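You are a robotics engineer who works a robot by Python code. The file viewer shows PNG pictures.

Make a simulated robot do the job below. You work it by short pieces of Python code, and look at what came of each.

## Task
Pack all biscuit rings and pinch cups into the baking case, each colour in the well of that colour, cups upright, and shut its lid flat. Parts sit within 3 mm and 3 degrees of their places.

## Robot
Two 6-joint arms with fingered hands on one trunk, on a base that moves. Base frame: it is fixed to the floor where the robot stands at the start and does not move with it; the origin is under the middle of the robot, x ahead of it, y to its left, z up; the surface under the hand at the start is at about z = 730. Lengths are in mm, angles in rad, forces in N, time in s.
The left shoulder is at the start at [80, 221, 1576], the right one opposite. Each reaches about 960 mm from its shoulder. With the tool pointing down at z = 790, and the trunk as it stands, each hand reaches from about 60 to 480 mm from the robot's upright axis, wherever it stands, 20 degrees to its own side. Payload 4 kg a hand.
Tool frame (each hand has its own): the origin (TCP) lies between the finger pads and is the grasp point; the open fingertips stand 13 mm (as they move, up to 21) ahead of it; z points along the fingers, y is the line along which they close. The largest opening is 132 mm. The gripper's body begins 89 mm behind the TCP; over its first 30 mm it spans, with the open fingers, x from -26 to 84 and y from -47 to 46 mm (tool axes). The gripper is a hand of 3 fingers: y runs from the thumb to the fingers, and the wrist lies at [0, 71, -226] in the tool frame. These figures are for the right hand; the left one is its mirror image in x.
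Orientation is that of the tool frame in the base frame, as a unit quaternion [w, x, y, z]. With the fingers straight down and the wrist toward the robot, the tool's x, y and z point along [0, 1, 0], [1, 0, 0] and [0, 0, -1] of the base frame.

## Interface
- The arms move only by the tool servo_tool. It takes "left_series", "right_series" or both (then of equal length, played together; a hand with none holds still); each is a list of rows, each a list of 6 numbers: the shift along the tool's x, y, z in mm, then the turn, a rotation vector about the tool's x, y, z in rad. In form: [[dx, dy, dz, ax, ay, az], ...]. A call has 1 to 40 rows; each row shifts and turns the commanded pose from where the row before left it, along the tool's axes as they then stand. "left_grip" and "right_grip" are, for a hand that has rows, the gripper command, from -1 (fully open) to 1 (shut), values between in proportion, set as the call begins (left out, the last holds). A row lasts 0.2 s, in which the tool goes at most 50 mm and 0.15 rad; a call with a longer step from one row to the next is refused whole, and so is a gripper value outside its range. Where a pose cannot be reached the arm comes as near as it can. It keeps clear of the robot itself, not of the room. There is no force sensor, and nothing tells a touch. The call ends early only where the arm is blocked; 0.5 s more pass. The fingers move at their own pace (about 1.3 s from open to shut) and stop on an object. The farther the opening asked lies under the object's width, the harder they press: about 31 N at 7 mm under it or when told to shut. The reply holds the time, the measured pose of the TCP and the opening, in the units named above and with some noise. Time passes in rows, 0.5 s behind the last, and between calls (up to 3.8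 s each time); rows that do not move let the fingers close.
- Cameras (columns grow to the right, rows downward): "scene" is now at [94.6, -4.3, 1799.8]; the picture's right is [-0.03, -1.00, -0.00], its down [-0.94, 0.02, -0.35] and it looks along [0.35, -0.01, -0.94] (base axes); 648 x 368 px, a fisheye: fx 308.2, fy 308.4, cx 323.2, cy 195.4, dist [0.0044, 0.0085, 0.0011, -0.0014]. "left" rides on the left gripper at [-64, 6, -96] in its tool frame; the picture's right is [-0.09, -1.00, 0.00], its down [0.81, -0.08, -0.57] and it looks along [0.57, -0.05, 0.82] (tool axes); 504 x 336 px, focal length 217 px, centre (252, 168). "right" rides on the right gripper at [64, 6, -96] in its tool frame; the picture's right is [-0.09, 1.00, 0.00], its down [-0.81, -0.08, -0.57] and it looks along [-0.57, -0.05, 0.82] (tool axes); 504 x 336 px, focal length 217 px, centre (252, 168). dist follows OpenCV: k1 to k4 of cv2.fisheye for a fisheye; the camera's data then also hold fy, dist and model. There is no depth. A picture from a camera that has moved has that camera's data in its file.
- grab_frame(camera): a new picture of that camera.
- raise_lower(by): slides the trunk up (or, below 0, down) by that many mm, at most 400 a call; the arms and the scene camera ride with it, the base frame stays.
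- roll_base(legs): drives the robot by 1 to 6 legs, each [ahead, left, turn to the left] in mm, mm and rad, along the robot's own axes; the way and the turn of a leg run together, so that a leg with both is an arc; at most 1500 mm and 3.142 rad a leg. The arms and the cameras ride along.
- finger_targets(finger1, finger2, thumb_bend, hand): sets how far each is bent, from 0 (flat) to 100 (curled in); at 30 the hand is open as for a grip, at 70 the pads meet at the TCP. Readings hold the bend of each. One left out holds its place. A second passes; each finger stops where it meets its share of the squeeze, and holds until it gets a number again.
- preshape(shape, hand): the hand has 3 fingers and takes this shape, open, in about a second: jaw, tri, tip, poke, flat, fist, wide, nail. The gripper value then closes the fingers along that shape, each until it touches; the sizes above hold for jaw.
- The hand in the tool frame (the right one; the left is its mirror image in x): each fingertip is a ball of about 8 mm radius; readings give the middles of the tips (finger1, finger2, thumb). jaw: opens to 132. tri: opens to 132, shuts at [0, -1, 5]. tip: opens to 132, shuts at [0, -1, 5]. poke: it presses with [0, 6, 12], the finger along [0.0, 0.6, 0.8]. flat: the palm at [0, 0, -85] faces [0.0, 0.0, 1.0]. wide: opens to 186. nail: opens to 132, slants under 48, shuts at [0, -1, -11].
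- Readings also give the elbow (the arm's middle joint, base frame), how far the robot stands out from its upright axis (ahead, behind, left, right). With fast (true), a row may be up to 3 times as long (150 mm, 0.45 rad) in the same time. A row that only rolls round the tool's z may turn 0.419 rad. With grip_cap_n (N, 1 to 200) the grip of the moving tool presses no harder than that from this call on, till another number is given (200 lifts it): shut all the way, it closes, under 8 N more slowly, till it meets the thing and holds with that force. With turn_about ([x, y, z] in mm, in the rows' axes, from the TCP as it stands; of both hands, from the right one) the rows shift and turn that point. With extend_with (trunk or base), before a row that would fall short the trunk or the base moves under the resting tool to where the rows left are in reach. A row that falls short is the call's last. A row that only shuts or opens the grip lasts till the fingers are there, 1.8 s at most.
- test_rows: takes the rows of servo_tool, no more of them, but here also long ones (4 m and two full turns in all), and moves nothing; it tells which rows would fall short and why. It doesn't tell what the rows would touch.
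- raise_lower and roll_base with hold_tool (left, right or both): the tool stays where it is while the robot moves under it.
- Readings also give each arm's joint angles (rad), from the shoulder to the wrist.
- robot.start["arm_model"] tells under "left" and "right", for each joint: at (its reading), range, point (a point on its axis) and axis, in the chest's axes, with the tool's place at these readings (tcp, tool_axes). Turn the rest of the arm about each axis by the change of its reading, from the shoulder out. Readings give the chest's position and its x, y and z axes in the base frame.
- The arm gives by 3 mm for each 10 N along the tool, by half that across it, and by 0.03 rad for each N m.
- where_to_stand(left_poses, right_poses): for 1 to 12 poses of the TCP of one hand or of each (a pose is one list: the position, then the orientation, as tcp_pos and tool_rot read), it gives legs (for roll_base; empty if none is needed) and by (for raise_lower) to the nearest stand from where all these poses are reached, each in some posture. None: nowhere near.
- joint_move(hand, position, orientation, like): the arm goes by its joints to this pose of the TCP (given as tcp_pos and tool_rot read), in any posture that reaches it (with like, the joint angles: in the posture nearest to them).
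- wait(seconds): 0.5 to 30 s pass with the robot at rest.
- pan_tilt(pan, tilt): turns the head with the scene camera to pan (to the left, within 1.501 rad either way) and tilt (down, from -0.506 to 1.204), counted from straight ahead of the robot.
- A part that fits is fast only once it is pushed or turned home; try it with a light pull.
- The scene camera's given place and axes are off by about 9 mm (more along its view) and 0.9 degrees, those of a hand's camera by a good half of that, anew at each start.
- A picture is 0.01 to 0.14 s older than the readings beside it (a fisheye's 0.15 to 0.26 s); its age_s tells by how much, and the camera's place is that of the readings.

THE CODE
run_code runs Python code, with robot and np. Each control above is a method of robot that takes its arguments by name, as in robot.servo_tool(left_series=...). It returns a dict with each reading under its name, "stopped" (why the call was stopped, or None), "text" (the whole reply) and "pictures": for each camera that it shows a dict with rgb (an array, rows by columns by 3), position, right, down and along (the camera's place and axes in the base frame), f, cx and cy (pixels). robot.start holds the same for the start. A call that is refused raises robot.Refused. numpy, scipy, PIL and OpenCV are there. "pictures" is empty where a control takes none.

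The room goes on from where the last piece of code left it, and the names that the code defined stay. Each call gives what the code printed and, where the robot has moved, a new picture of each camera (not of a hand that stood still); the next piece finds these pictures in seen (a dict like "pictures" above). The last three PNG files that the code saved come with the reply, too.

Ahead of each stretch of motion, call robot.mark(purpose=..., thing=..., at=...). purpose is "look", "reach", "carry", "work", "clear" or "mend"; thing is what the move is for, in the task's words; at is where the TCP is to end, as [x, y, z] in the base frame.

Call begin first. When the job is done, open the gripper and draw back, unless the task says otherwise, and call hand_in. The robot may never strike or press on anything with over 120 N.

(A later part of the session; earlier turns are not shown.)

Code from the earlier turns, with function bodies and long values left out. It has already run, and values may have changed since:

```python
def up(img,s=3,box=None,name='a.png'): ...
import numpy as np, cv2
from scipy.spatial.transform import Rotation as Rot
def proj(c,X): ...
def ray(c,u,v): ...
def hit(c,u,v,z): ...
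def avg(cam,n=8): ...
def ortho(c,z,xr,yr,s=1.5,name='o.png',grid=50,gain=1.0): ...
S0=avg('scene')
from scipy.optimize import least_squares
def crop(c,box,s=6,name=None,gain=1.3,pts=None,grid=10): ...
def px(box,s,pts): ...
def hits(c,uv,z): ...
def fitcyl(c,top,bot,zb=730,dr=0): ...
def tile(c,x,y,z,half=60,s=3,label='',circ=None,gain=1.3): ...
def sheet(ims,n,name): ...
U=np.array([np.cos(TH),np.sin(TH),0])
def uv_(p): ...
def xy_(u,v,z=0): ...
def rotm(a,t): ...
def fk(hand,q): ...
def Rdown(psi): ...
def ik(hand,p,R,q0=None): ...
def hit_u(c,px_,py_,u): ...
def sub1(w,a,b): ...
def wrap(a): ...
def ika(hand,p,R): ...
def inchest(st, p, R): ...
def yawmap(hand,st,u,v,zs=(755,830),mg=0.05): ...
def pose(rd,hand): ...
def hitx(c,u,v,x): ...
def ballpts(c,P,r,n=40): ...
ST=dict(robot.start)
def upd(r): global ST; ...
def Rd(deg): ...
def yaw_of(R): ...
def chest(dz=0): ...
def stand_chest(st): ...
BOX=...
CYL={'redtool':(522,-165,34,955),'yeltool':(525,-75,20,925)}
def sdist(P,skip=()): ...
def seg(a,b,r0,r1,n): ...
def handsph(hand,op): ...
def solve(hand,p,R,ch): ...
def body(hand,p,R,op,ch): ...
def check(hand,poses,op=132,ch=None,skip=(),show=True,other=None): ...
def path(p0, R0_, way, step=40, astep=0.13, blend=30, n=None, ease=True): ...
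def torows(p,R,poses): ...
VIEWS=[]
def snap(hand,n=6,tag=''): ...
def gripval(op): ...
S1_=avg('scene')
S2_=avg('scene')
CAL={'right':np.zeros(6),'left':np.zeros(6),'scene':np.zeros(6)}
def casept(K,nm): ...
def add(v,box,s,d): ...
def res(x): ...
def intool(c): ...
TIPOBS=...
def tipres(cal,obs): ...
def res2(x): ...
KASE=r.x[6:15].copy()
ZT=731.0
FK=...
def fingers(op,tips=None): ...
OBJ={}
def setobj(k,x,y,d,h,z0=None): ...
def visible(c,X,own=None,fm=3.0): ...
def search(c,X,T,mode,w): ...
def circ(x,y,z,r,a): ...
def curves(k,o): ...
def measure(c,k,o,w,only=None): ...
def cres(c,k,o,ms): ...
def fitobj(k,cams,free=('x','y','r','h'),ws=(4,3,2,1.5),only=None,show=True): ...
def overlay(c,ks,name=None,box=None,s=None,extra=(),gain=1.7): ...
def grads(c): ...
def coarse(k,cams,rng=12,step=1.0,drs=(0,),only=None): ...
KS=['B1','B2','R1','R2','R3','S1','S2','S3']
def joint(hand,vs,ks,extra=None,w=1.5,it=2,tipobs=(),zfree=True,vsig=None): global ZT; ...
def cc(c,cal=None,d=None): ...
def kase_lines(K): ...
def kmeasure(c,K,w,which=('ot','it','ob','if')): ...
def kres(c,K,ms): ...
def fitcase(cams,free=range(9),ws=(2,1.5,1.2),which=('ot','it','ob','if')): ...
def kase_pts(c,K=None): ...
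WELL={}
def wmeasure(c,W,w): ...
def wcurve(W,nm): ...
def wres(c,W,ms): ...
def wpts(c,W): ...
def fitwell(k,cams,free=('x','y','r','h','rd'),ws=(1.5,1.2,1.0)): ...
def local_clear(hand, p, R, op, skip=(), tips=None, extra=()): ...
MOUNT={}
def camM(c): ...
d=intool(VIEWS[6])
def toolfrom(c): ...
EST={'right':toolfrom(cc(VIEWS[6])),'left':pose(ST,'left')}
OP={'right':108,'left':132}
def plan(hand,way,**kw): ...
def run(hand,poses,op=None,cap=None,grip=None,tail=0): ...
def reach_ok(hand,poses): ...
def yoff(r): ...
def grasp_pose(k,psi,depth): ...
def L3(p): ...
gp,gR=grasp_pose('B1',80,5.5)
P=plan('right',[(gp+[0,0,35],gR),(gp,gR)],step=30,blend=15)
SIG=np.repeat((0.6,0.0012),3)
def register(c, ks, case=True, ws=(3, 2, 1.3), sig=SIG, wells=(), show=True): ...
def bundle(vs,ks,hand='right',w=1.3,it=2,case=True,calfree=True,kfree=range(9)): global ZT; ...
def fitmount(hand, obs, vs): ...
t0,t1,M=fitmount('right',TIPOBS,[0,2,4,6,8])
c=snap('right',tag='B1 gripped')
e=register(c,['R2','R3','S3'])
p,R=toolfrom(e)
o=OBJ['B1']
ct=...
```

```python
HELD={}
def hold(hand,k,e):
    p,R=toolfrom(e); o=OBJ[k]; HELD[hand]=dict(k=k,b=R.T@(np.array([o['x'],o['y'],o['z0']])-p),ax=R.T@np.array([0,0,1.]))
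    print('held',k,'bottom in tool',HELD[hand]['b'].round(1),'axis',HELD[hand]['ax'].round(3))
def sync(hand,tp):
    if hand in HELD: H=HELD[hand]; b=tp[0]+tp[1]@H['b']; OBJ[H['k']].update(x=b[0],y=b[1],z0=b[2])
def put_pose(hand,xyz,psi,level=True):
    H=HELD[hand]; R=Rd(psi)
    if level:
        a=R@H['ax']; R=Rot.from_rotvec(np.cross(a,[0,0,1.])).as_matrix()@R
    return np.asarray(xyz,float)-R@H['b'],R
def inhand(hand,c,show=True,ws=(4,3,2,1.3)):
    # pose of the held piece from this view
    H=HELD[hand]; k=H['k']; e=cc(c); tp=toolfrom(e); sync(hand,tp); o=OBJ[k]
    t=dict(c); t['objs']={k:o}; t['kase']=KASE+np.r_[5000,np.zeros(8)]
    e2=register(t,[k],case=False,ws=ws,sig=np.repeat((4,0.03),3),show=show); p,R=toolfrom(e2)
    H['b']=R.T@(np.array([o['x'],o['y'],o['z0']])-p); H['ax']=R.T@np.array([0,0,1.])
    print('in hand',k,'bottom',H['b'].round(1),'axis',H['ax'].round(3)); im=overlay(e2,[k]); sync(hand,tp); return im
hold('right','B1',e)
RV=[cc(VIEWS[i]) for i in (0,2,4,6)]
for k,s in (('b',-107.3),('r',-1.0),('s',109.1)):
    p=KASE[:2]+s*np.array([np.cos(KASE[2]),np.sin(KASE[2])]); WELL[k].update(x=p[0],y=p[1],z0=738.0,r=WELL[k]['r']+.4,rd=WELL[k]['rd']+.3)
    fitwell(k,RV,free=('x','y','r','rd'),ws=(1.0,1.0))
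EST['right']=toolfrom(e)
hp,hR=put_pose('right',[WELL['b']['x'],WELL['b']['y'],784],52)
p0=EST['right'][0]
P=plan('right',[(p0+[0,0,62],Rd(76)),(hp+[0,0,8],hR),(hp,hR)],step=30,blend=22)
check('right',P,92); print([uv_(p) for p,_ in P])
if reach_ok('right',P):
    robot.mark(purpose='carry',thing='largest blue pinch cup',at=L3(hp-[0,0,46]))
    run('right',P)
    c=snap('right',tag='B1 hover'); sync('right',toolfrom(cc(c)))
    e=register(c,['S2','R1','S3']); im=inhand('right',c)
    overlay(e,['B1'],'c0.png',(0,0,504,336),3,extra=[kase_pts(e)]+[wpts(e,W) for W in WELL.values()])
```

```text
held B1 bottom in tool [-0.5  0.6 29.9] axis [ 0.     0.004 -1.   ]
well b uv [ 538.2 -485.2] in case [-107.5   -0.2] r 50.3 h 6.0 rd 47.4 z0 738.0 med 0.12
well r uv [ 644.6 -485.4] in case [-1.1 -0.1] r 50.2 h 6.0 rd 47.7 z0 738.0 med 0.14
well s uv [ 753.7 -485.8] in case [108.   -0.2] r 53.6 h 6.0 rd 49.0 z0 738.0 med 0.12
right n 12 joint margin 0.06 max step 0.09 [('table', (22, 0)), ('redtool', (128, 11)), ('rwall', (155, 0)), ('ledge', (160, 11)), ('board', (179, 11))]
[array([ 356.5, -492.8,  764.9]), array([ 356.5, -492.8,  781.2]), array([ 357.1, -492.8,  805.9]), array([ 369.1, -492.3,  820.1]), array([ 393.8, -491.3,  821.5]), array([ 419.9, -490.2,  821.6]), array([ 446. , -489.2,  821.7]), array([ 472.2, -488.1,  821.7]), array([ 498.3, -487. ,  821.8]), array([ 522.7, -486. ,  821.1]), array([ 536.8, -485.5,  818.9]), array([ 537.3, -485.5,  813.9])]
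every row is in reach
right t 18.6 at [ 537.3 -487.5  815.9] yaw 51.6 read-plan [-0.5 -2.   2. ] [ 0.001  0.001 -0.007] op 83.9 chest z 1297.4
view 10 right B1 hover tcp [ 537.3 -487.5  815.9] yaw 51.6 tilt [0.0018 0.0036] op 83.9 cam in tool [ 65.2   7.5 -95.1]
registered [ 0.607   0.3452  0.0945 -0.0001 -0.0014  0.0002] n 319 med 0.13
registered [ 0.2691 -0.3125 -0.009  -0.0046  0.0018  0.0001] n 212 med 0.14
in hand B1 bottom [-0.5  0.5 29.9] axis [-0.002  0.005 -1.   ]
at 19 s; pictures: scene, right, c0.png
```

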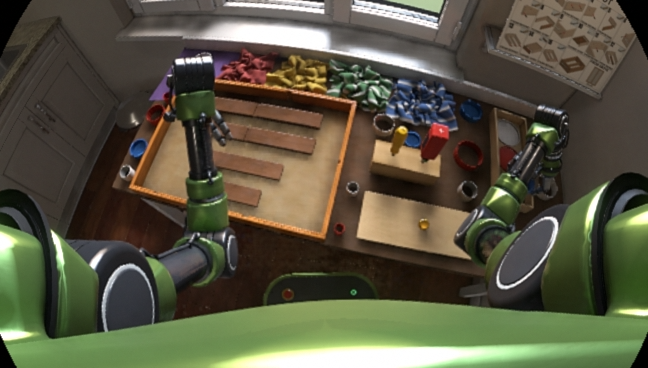

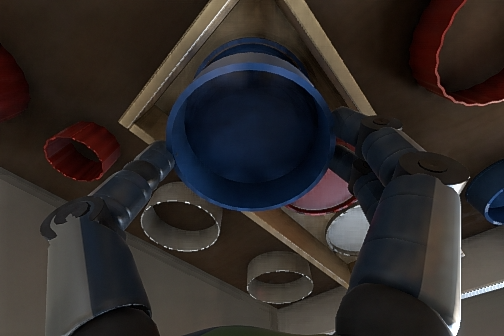

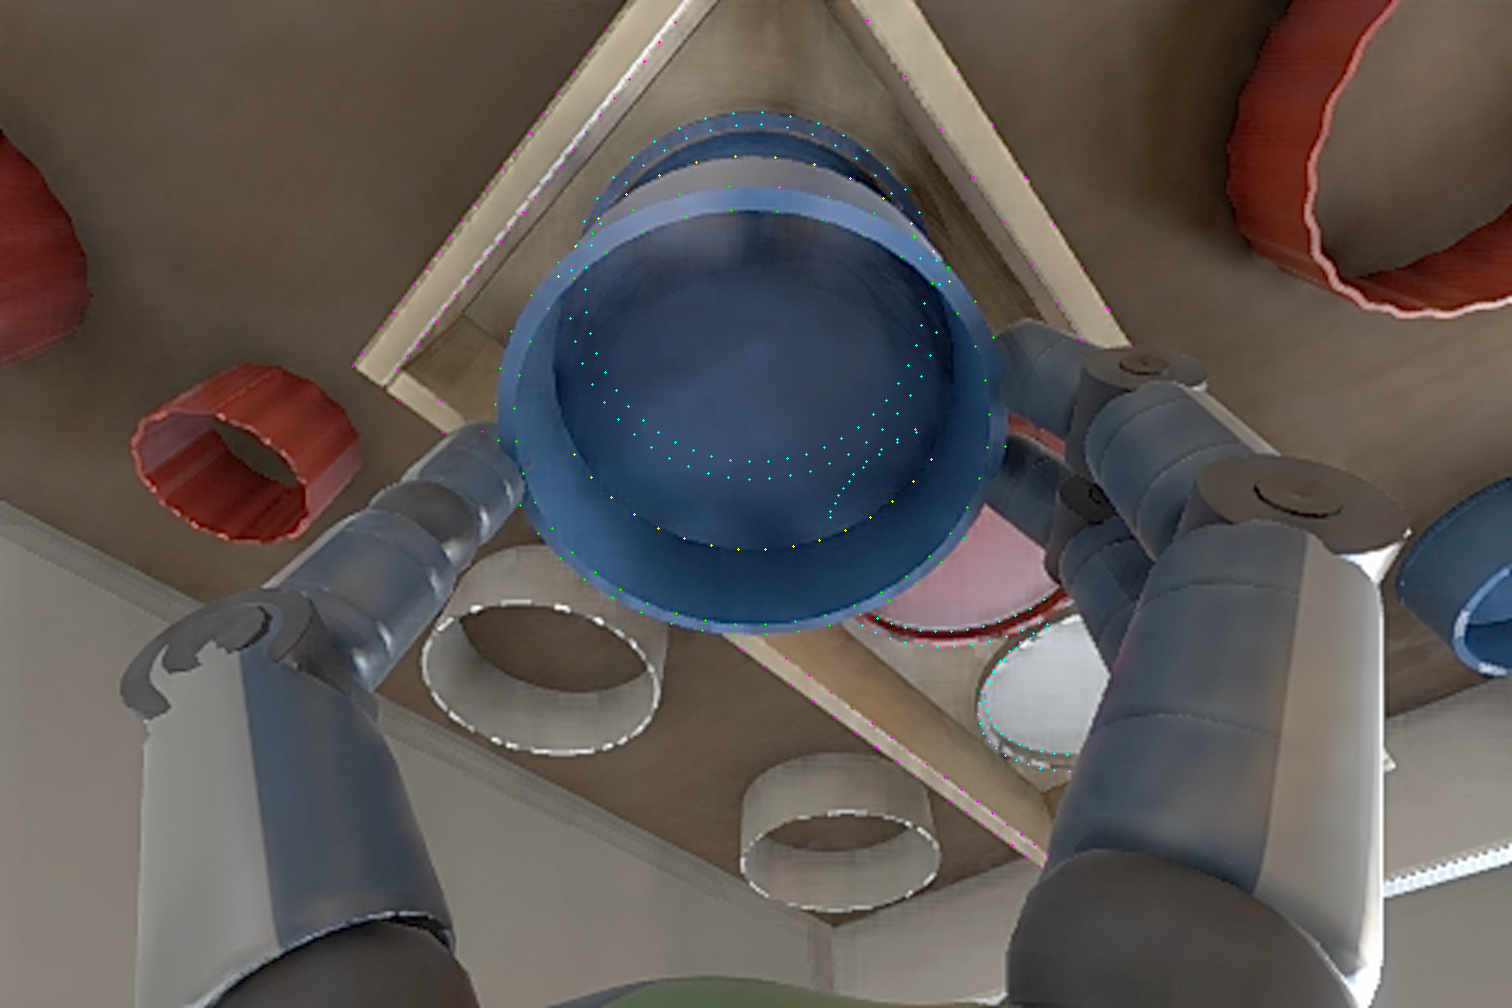

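```python
def toolcam(c): t,M=MOUNT[c['hand']]; return dict(c,position=t,right=M[:,0],down=M[:,1],along=M[:,2])
ct=toolcam(c)
print('DJ',hitx(ct,1142/3-.5,364/3-.5,20.5).round(1),'MJ',hitx(ct,1298/3-.5,496/3-.5,21.5).round(1))
ct=toolcam(VIEWS[6]); print('107: DJ',hitx(ct,394,120.5,20.5).round(1),'MJ',hitx(ct,435,164,21.5).round(1))
EST['right']=toolfrom(e); sync('right',EST['right']); o=OBJ['B1']
print('cup off well',np.round([o['x']-WELL['b']['x'],o['y']-WELL['b']['y'],o['z0']],1))
tp,tR=put_pose('right',[WELL['b']['x'],WELL['b']['y'],748],40)
mp,mR=put_pose('right',[WELL['b']['x'],WELL['b']['y'],763],41)
P=plan('right',[(mp,mR),(tp,tR)],step=14,astep=0.1,blend=5)
check('right',P,92); print([local_clear('right',p,R,90,('B1',))[0] for p,R in P])
fp,fR=put_pose('right',[WELL['b']['x'],WELL['b']['y'],738],40); print(local_clear('right',fp,fR,92,('B1',)))
if reach_ok('right',P):
    run('right',P)
    c=snap('right',tag='B1 low'); sync('right',toolfrom(cc(c)))
    e=register(c,['S2','R1','R3']); im=inhand('right',c)
    EST['right']=toolfrom(e); sync('right',EST['right']); print('cup off well',np.round([o['x']-WELL['b']['x'],o['y']-WELL['b']['y'],o['z0']],1))
    overlay(e,['B1'],'c0.png',(60,0,460,260),4,extra=[kase_pts(e)]+[wpts(e,W) for W in WELL.values()],gain=2.2)
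```

```text
DJ [ 20.5  58.9 -15.6] MJ [ 21.5  57.8 -50.2]
107: DJ [ 20.5  64.3 -16.2] MJ [ 21.5  58.8 -49.8]
cup off well [ -0.1   0.1 784.5]
right n 5 joint margin 0.01 max step 0.08 [('table', (35, 4)), ('redtool', (127, 3)), ('ledge', (149, 4)), ('board', (170, 2)), ('rwall', (176, 0))]
[('lside', 23.8), ('lside', 17.1), ('lside', 12.2), ('near', 8.2), ('near', 6.4)]
[('near', 2.8), ('lside', 4.2), ('rside', 12.5)]
every row is in reach
right t 20.6 at [ 538.6 -484.7  779. ] yaw 40.2 read-plan [1.3 0.2 1.1] [-0.003 -0.005  0.003] op 83.9 chest z 1297.4
view 11 right B1 low tcp [ 538.6 -484.7  779. ] yaw 40.2 tilt [ 0.0106 -0.0019] op 83.9 cam in tool [ 64.9   4.7 -96.7]
registered [ 0.986   0.7689  1.0304  0.0022 -0.0005  0.0005] n 317 med 0.12
registered [ 1.1328  1.1772  1.1243  0.0052 -0.0005 -0.0051] n 216 med 0.12
in hand B1 bottom [-0.5  0.5 29.9] axis [-0.002  0.006 -1.   ]
cup off well [  0.8   0.  748.7]
at 21 s; pictures: scene, right, c0.png
```

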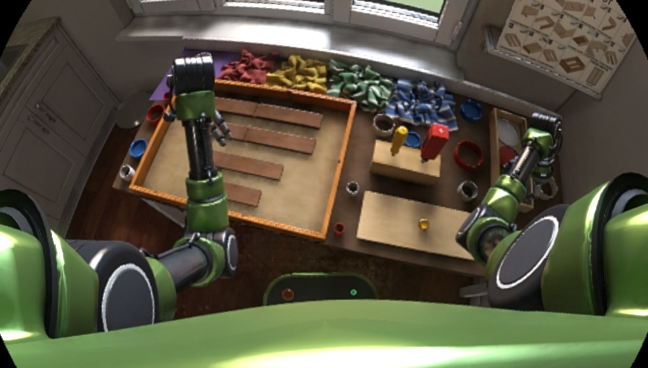

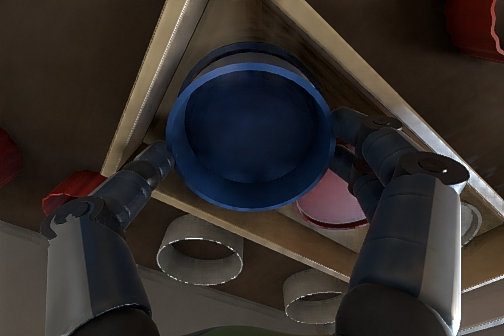

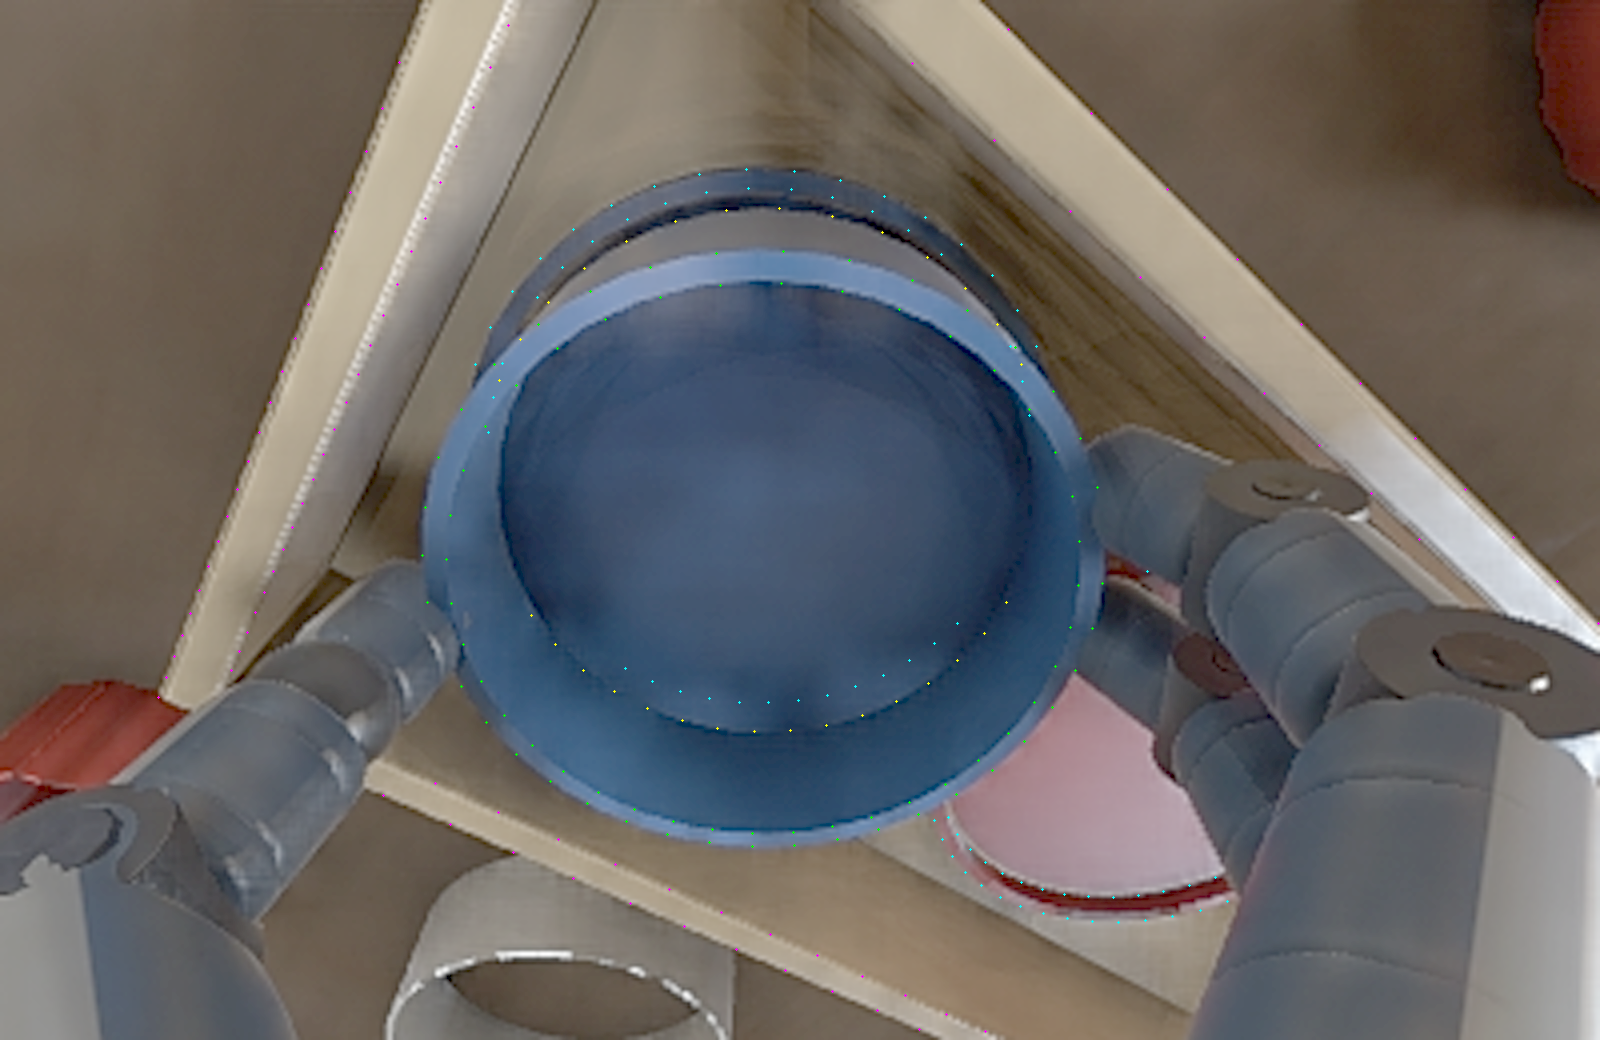

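```python
fp,fR=put_pose('right',[WELL['b']['x'],WELL['b']['y'],737.6],40)
P=[(fp+[0,0,8],fR),(fp+[0,0,3.5],fR),(fp,fR)]
run('right',P)
c=snap('right',tag='B1 down'); sync('right',toolfrom(cc(c)))
e=register(c,['S2','R1','R3']); im=inhand('right',c)
EST['right']=toolfrom(e); sync('right',EST['right']); print('cup off well',np.round([o['x']-WELL['b']['x'],o['y']-WELL['b']['y'],o['z0']],1),'axis',(EST['right'][1]@HELD['right']['ax']).round(3))
overlay(e,['B1'],'c0.png',(60,0,460,260),4,extra=[kase_pts(e)]+[wpts(e,W) for W in WELL.values()],gain=2.2)
```

```text
right t 21.6 at [ 538.1 -486.9  769. ] yaw 40.1 read-plan [ 0.3 -1.8  1.5] [-0.003 -0.005  0.001] op 83.9 chest z 1297.4
view 12 right B1 down tcp [ 538.1 -486.9  769. ] yaw 40.1 tilt [ 0.0106 -0.002 ] op 83.9 cam in tool [ 64.    5.  -95.5]
registered [ 1.2503 -0.7416 -0.1434  0.0001  0.0009 -0.0012] n 311 med 0.13
registered [ 1.34   -0.5666 -0.0829  0.001   0.001  -0.0047] n 216 med 0.14
in hand B1 bottom [-0.5  0.5 29.9] axis [-0.004  0.007 -1.   ]
cup off well [  0.2  -0.8 737.6] axis [-0.002  0.     1.   ]
at 22 s; pictures: scene, right, c0.png
```

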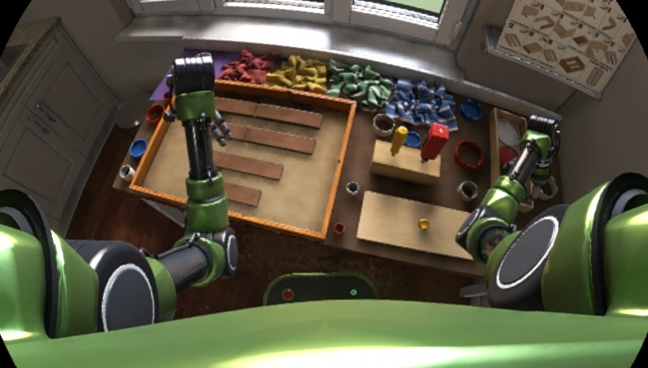

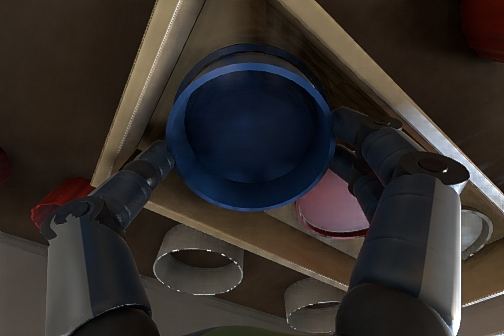

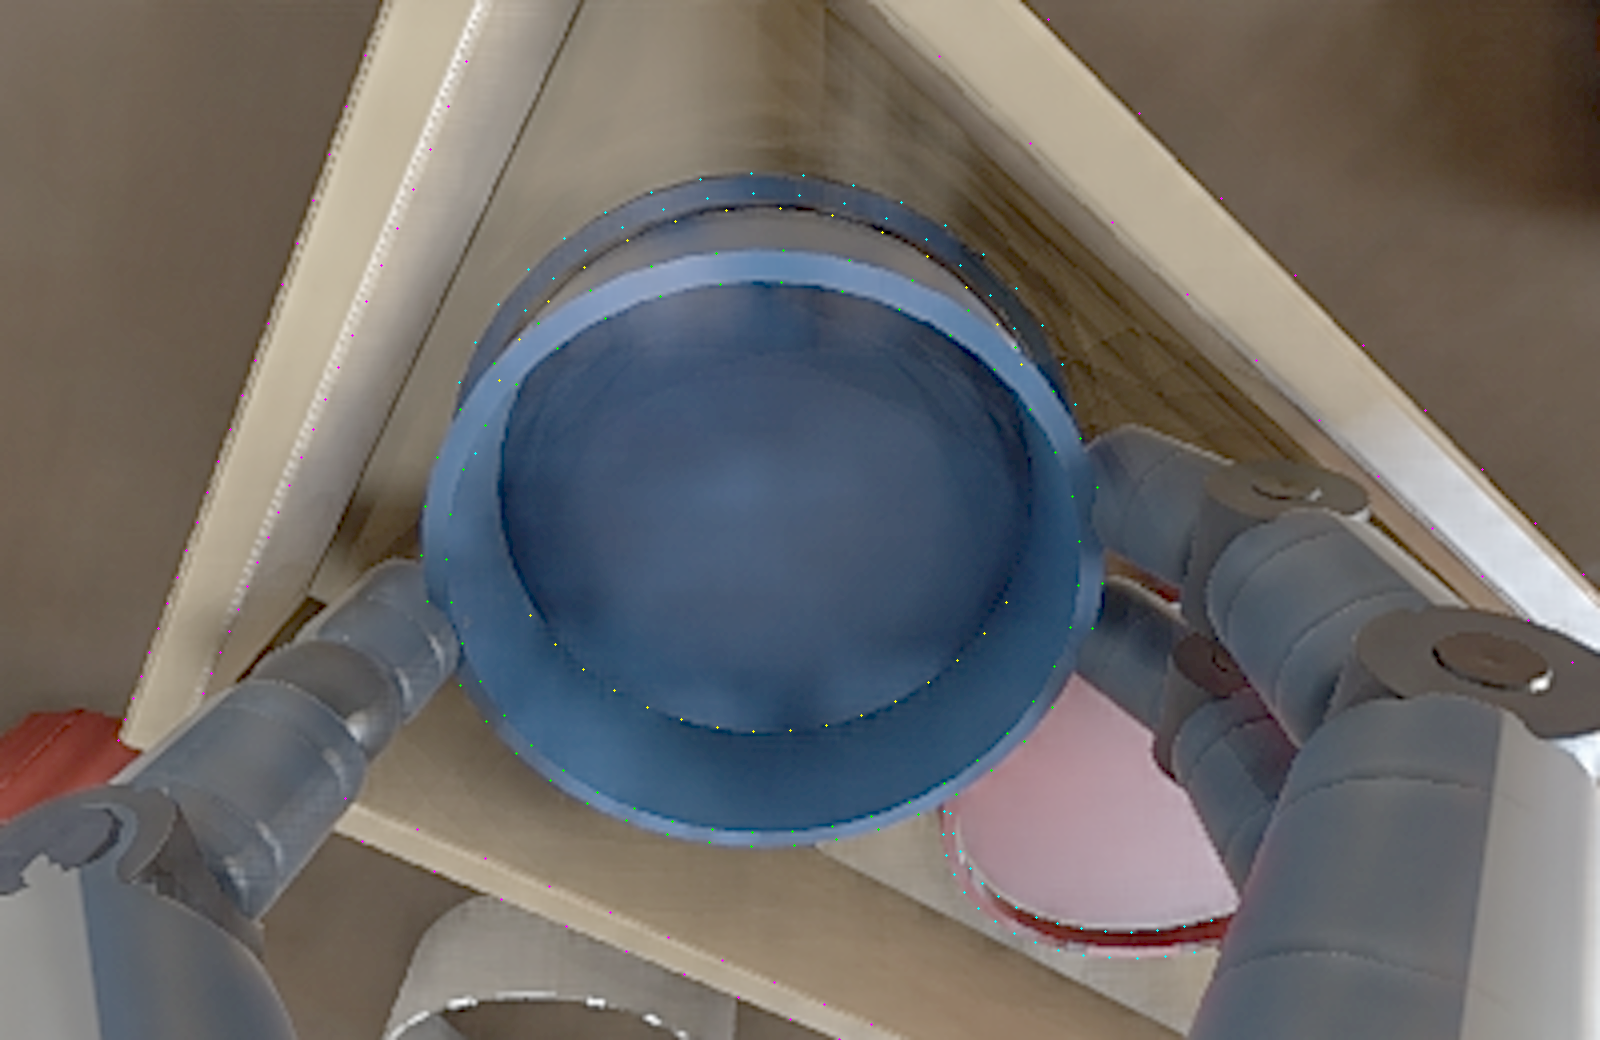

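```python
robot.mark(purpose='clear',thing='largest blue pinch cup',at=L3(EST['right'][0]+[0,0,50]))
run('right',[],op=92.5,tail=1)
print(ST['right_fingertips'],ST['right_bend'])
c=snap('right',tag='B1 released'); HELD.pop('right')
e=register(c,['S2','R1','R3']); fitobj('B1',[e],free=('x','y','z0'),ws=(3,2,1.3))
EST['right']=toolfrom(e); print('cup off well',np.round([o['x']-WELL['b']['x'],o['y']-WELL['b']['y'],o['z0']],1),'tool',EST['right'][0].round(1))
overlay(e,['B1'],'c0.png',(60,0,460,260),4,extra=[(ballpts(toolcam(c),t,8),(255,0,0)) for t in c['tips']],gain=2.2)
# stereo of the ledge, tools and walls from the two scene pictures
crop(S1_,(440,60,580,170),8,'c1.png',gain=1.6); crop(S2_,(470,10,630,140),8,'c2.png',gain=1.6)
```

```text
right t 22.9 at [ 537.9 -486.5  769. ] yaw 40.3 read-plan [ 0.1 -0.7  1.5] [-0.001 -0.     0.003] op 91.8 chest z 1297.4
[[12.3, 54.7, 5.1], [-12.7, 54.9, 5.2], [0.4, -56.1, 3.6]] [42.0, 41.0, 43.0]
view 13 right B1 released tcp [ 537.9 -486.5  769. ] yaw 40.3 tilt [ 0.0106 -0.0019] op 91.8 cam in tool [ 64.    5.2 -95.5]
registered [ 1.2175 -0.7564 -0.0046 -0.0001  0.0002 -0.0014] n 308 med 0.12
B1 xy 398.7 -605.7 uv [ 538.5 -485.6] d 92.8 h 30.6 z0 737.3 t 3.2 n 237 med 0.12
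cup off well [  0.2  -0.5 737.3] tool [ 397.6 -605.5  767.4]
at 23 s; pictures: scene, right, c0.png, c1.png, c2.png
```

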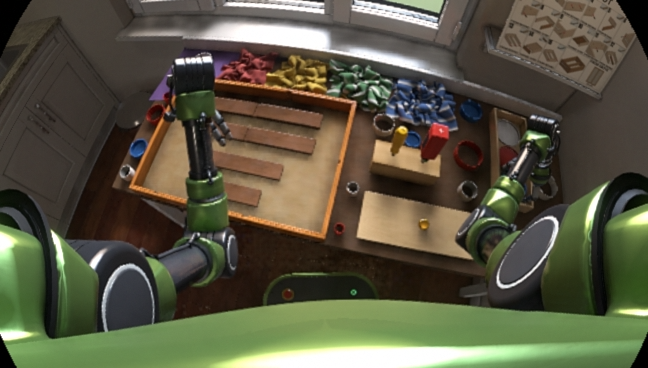

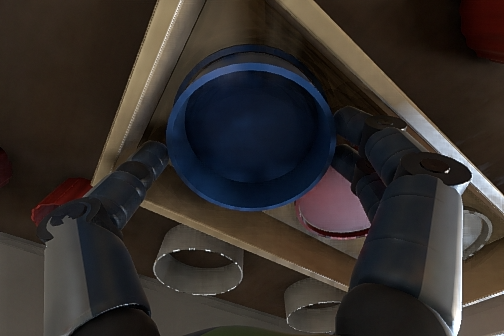

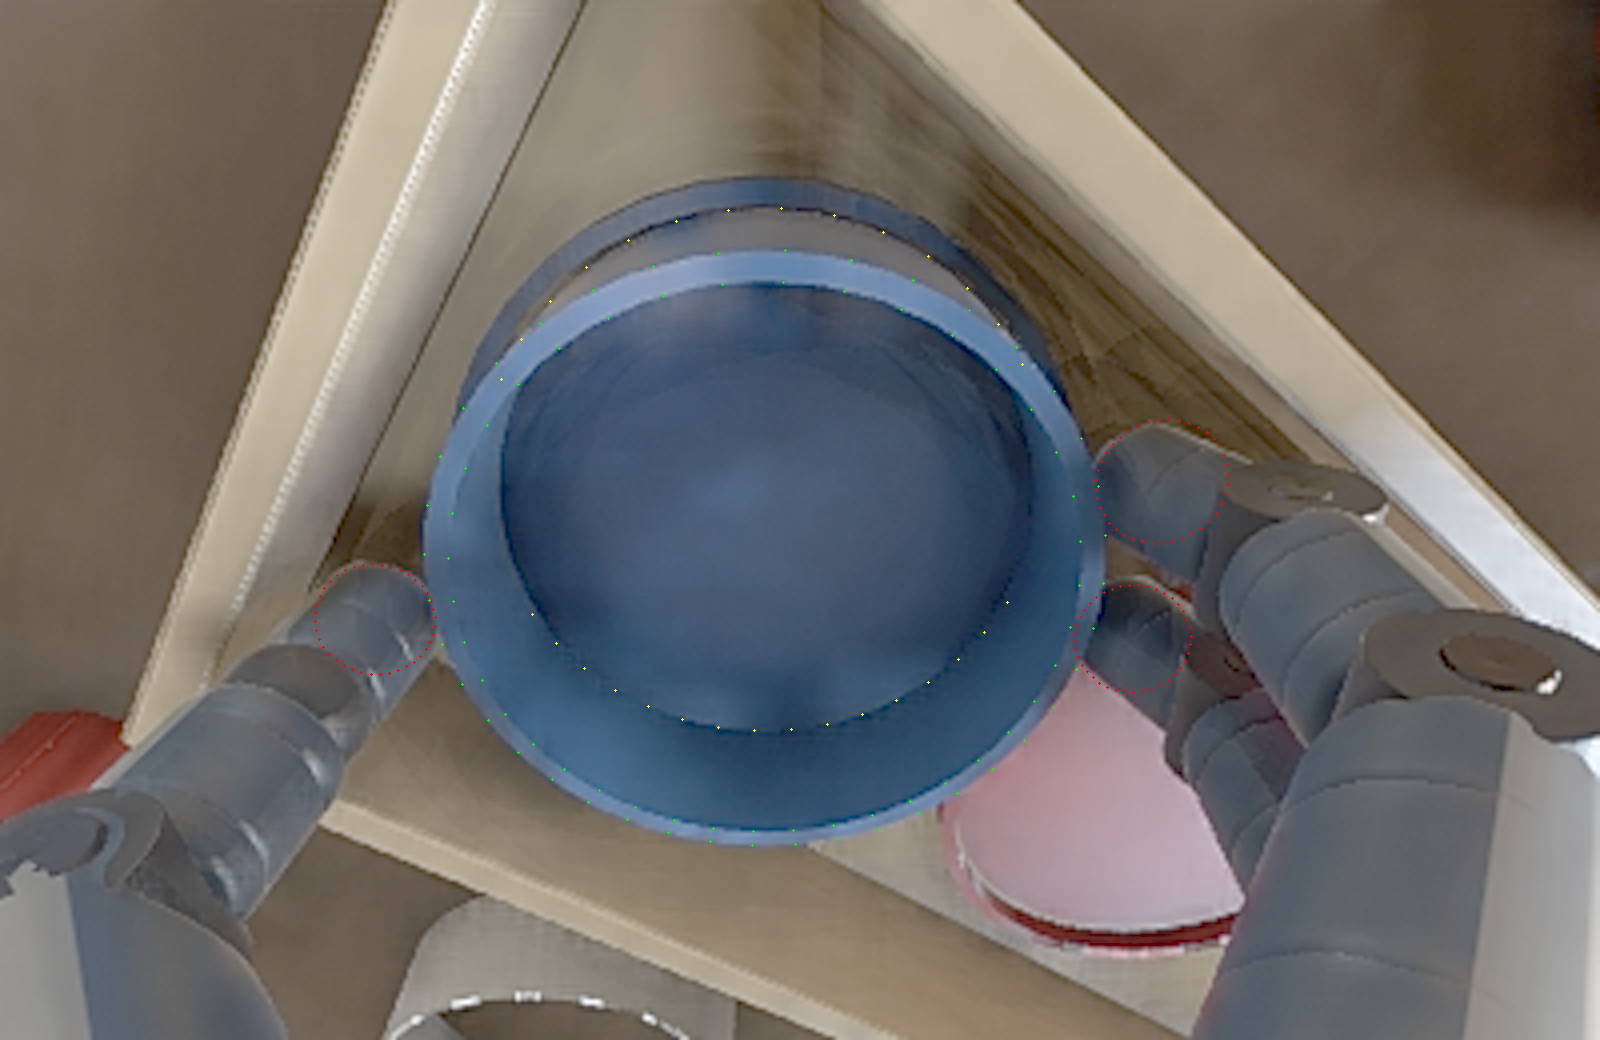

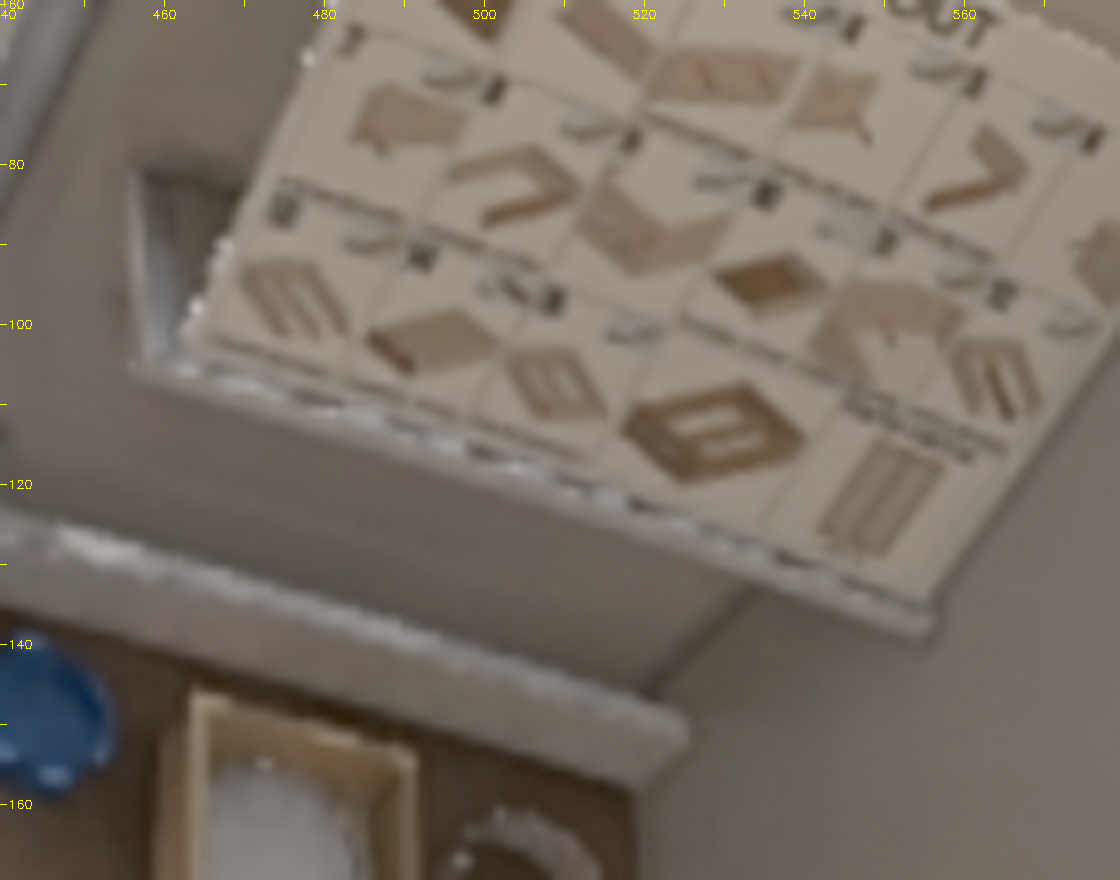

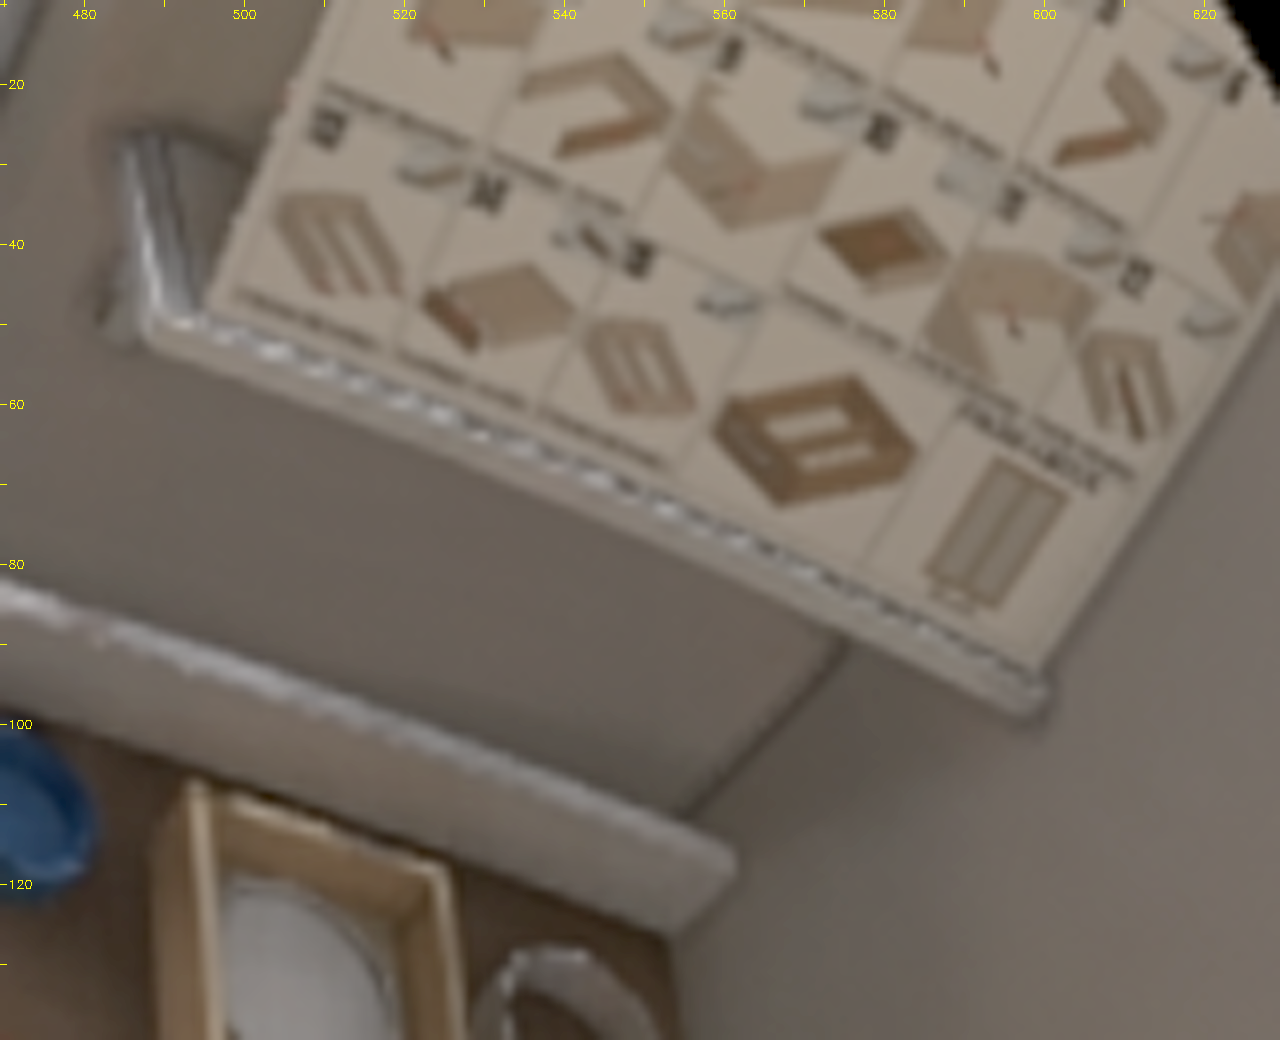

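```python
ZF=737.3
for W in WELL.values(): W['z0']=ZF
def orthopx(c,X,Y,z=745,x1=950,y1=0,s=1.5): return proj(c,np.array([x1-Y/s,y1-X/s,z]))
ob=[(orthopx(S2_,925,380),casept(KASE,'FLot')),(orthopx(S2_,1125,433),casept(KASE,'FRot')),(orthopx(S2_,998,941),casept(KASE,'NRot')),(orthopx(S2_,753,908),casept(KASE,'NLob'))]
for k,(X,Y) in {'S3':(657,840),'R1':(700,663),'B2':(783,405),'S1':(1207,562),'S2':(1132,825)}.items():
    o=OBJ[k]; ob.append((orthopx(S2_,X,Y),np.array([o['x'],o['y'],o['z0']+o['h']])))
r=least_squares(lambda x:np.r_[np.concatenate([proj(cc(S2_,x),X)-q for q,X in ob]),x[:3]/7*.5,x[3:]/0.012*.5],np.zeros(6),x_scale='jac')
print(r.x.round(4),r.fun.round(1)); CAL['scene']=r.x
def tri(pairs):
    A=np.zeros((3,3)); b=np.zeros(3)
    for c,q in pairs: d=ray(c,*q); Pm=np.eye(3)-np.outer(d,d); A+=Pm; b+=Pm@c['position']
    X=np.linalg.solve(A,b); return X,[float(np.linalg.norm(proj(c,X)-q).round(1)) for c,q in pairs]
s1,s2=cc(S1_),cc(S2_)
for nm,a,b in [('ledge front left top',(145,358),(150,318)),('ledge front left bot',(132,378),(142,340)),('ledge front right',(937,618),(1050,688)),('ledge back left',(137,175),(125,140)),('upstand right top',(690,728),(738,862)),('table corner',(635,792),(672,935)),('pic 16',(690,480),(785,505)),('pic 8',(483,224),(558,157))]:
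    X,er=tri([(s1,px((440,60),8,[a])[0]),(s2,px((470,10),8,[b])[0])]); print(nm,uv_(X),er)
for nm,(a,b) in {'red top':((558,560),(572,540)),'yellow top':((375,556),(383,547)),'knob':((441,962),(415,986))}.items():
    X,er=tri([(s1,orthopx(S0,*a,740,900,0,1.6)),(s2,orthopx(S2_,*b))]); print(nm,uv_(X),er)
e2=cc(VIEWS[2]); print('corner',uv_(hit(e2,*px((170,70),6,[(442,1277)])[0],ZT)),'right edge',uv_(hit(e2,*px((170,70),6,[(0,935)])[0],ZT)))
print('wall corner line', [uv_(hit_u(e2,757/3,v/3,u)) for v in (960,) for u in (885,900)])
crop(S2_,(360,100,460,200),10,'c1.png',gain=1.4)
crop(VIEWS[2],(180,250,380,336),7,'c2.png',gain=1.6)
```

```text
[-1.4394  1.2881 -7.9882  0.0088  0.0065  0.0005] [ 0.3 -0.1  0.1 -0.2 -0.  -0.  -0.   0.8 -0.1 -0.1  0.1 -0.3 -0.1 -0.1 -0.3  0.2  0.1 -0.2 -0.1  0.1 -0.6  0.4  0.3  0. ]
ledge front left top [ 846.8 -305.3  983.3] [0.3, 0.3]
ledge front left bot [ 833.2 -299.9  982.2] [0.0, 0.0]
ledge front right [ 834.9 -749.1  997.2] [0.0, 0.1]
ledge back left [ 958.5 -304.3  987.4] [0.4, 0.4]
upstand right top [ 886.5 -739.3  781.2] [0.3, 0.3]
table corner [ 864.8 -725.2  736.9] [0.0, 0.1]
pic 16 [ 851.2 -587.  1010.9] [0.2, 0.3]
pic 8 [ 873.5 -425.5 1101.5] [0.2, 0.3]
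red top [ 522.  -161.3  954. ] [0.2, 0.3]
yellow top [512.9 -74.4 928.6] [0.5, 0.6]
knob [ 365.7 -201.1  733.5] [0.9, 1.1]
corner [ 873.9 -730.3  729.6] right edge [ 606.1 -730.5  729.6]
wall corner line [array([ 885. , -708.5,  816. ]), array([ 900. , -718. ,  809.8])]
at 23 s; pictures: c1.png, c2.png
```

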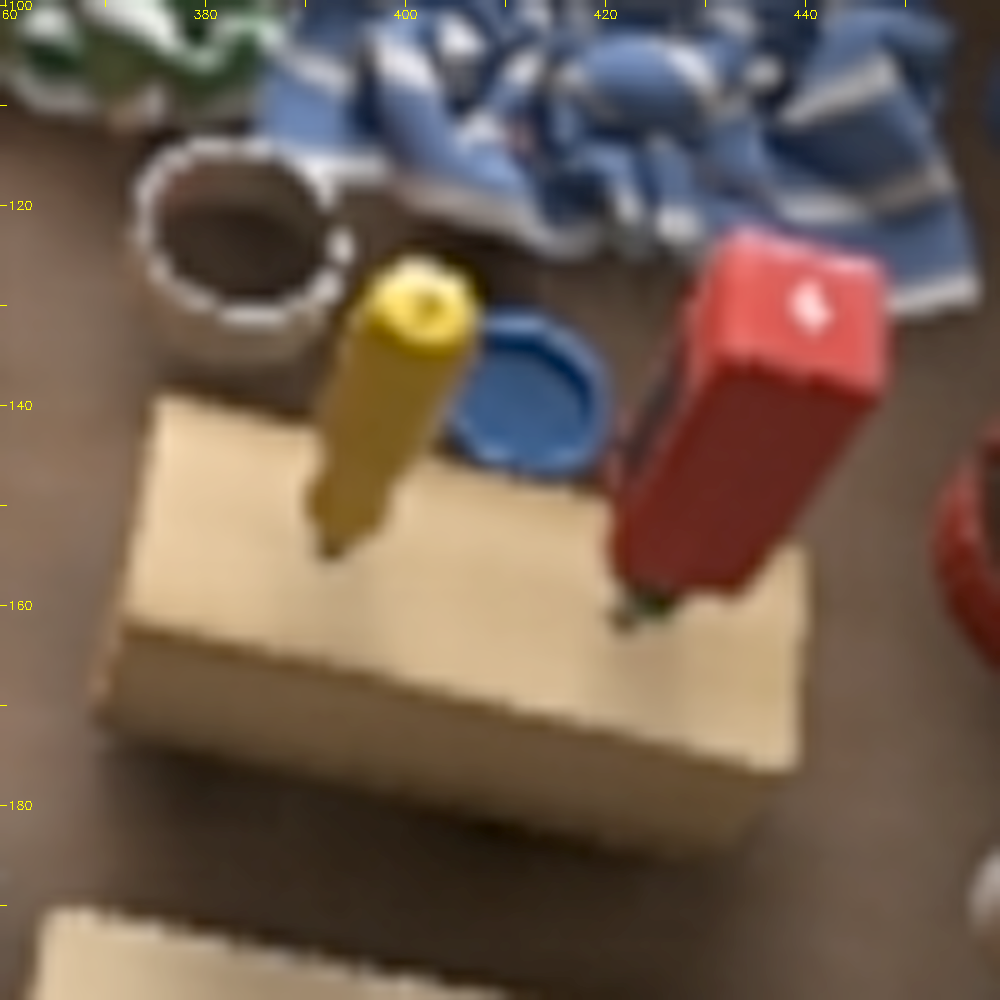

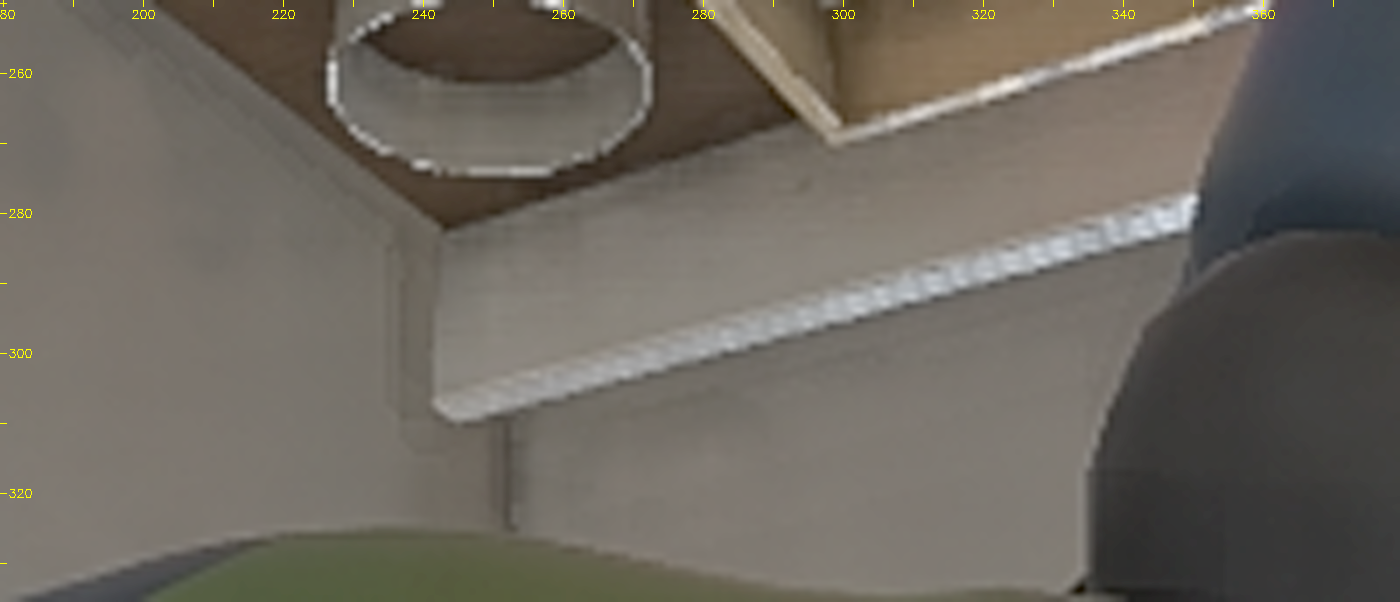

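```python
BOX.update({'table':(255,874,-730,770,690,730),'upstand':(872,895,-730,770,700,806),'backwall':(945,1100,-900,-290,0,2000),'window':(1040,1100,-300,1200,0,2000),'sill':(890,1100,-300,1200,700,810),
 'ledge':(826,950,-760,-295,962,1003),'board':(838,950,-760,-320,1003,1100),'board2':(860,950,-760,-320,1100,1300),'rwall':(-500,1100,-900,-745,0,2000),
 'block':(478,565,-228,-25,730,792),'cloth':(675,874,-280,420,730,765)})
CYL.update({'redtool':(522,-163,33,957),'yeltool':(513,-74,18,931)})
FK.update({'yt':[8,30,52,61.2,74.1],'dj':[(26,-6),(44,-11),(58.9,-15.6),(64.3,-16.2),(69.5,-13)],'mj':[(44,-37),(52,-45),(57.8,-50.2),(58.8,-49.8),(57,-47)]})
# floor of the big cup
def floorfit(k,cams):
    o=OBJ[k]; a=np.linspace(0,2*np.pi,90,endpoint=False); z=3.5
    for w in (2,1.2):
        M=[]
        for c in cams:
            X=circ(o['x'],o['y'],o['z0']+z,o['r']-o['t'],a); dv=c['position']-X; ok=visible(c,X,k)&((np.cos(a)*dv[:,0]+np.sin(a)*dv[:,1])/dv[:,2]<-0.2)
            b=a[ok]; M.append((c,b)+search(c,X[ok],np.c_[-np.sin(b),np.cos(b),0*b],'edge',w))
        z=least_squares(lambda x:np.concatenate([((proj(c,circ(o['x'],o['y'],o['z0']+x[0],o['r']-o['t'],b))-q)*n).sum(1) for c,b,q,n,s in M]),[z],loss='soft_l1',f_scale=.4).x[0]
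    return z
print('B1 floor thickness',floorfit('B1',[e]))
gp,gR=grasp_pose('B2',146,3.5)
print([(ps,local_clear('right',*grasp_pose('B2',ps,3.5),92,('B2',))[:2]) for ps in (120,135,146,155)])
p0,R0_=EST['right']
P=plan('right',[(p0+[0,0,18],Rd(43)),(p0+[0,0,42],Rd(53)),(xy_(680,-420,820),Rd(110)),(gp+[0,0,45]-U*12,Rd(143)),(gp+[0,0,30],gR)],step=35,blend=12)
check('right',P,92); print([local_clear('right',p,R,92)[0] for p,R in P]); check('right',[(gp,gR)],92)
print(np.abs(torows(*EST['right'],P)).max(0).round(2)); reach_ok('right',P)
```

```text
B1 floor thickness 3.9375037624387623
[(120, [('cloth', -4.3), ('ledge', 7.4)]), (135, [('cloth', 1.9), ('ledge', 15.1)]), (146, [('cloth', 8.8), ('upstand', 16.1)]), (155, [('upstand', 11.4), ('cloth', 15.8)])]
right n 20 joint margin 0.04 max step 0.11 [('ledge', (6, 18)), ('upstand', (16, 19)), ('cloth', (18, 19)), ('table', (28, 0)), ('board', (35, 19))]
[('B1', -0.1), ('B1', 4.3), ('lside', 10.8), ('lside', 20.4), ('lside', 21.6), ('lside', 22.9), ('lside', 24.3), ('lside', 28.2), ('lside', 34.0), ('lside', 39.8), ('lside', 44.6), ('R1', 48.3), ('lside', 43.6), ('lside', 29.4), ('lside', 21.9), ('lside', 22.8), ('ledge', 19.6), ('ledge', 9.0), ('ledge', 6.5), ('ledge', 6.4)]
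right n 1 joint margin 0.41 max step 0.00 [('cloth', (9, 0)), ('table', (14, 0)), ('upstand', (16, 0)), ('ledge', (20, 0)), ('redtool', (41, 0))]
[26.88 15.24 13.11  0.01  0.    0.12]
every row is in reach
at 23 s; pictures: scene
```

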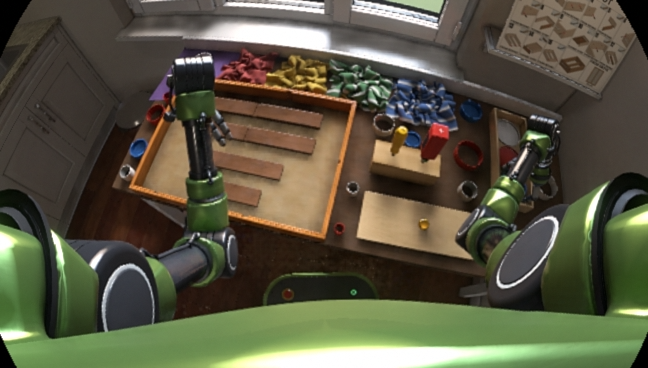

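```python
Sn=avg('scene'); s=cc(Sn); pts=[]
for h in ('right','left'):
    S,q,mg=body(h,*(EST[h]),OP[h],chest())
    for b in S[len(fingers(90)):]: pts.append((ballpts(s,b[:3],b[3],50),(255,0,0)))
crop(s,(440,90,610,260),7,'c1.png',1.8,pts,0); crop(s,(140,40,270,290),5,'c2.png',1.8,pts,0)
s=cc(S0); pts=[]; ch0=(np.array(robot.start['chest position']),np.array(robot.start['chest axes']).T)
for h in ('right','left'):
    S,q,mg=body(h,*pose(robot.start,h),132,ch0)
    for b in S[len(fingers(90)):]: pts.append((ballpts(s,b[:3],b[3],50),(255,0,0)))
crop(s,(230,50,380,200),7,'c3.png',1.8,pts,0)
```

```text
at 23 s; pictures: c1.png, c2.png, c3.png
```

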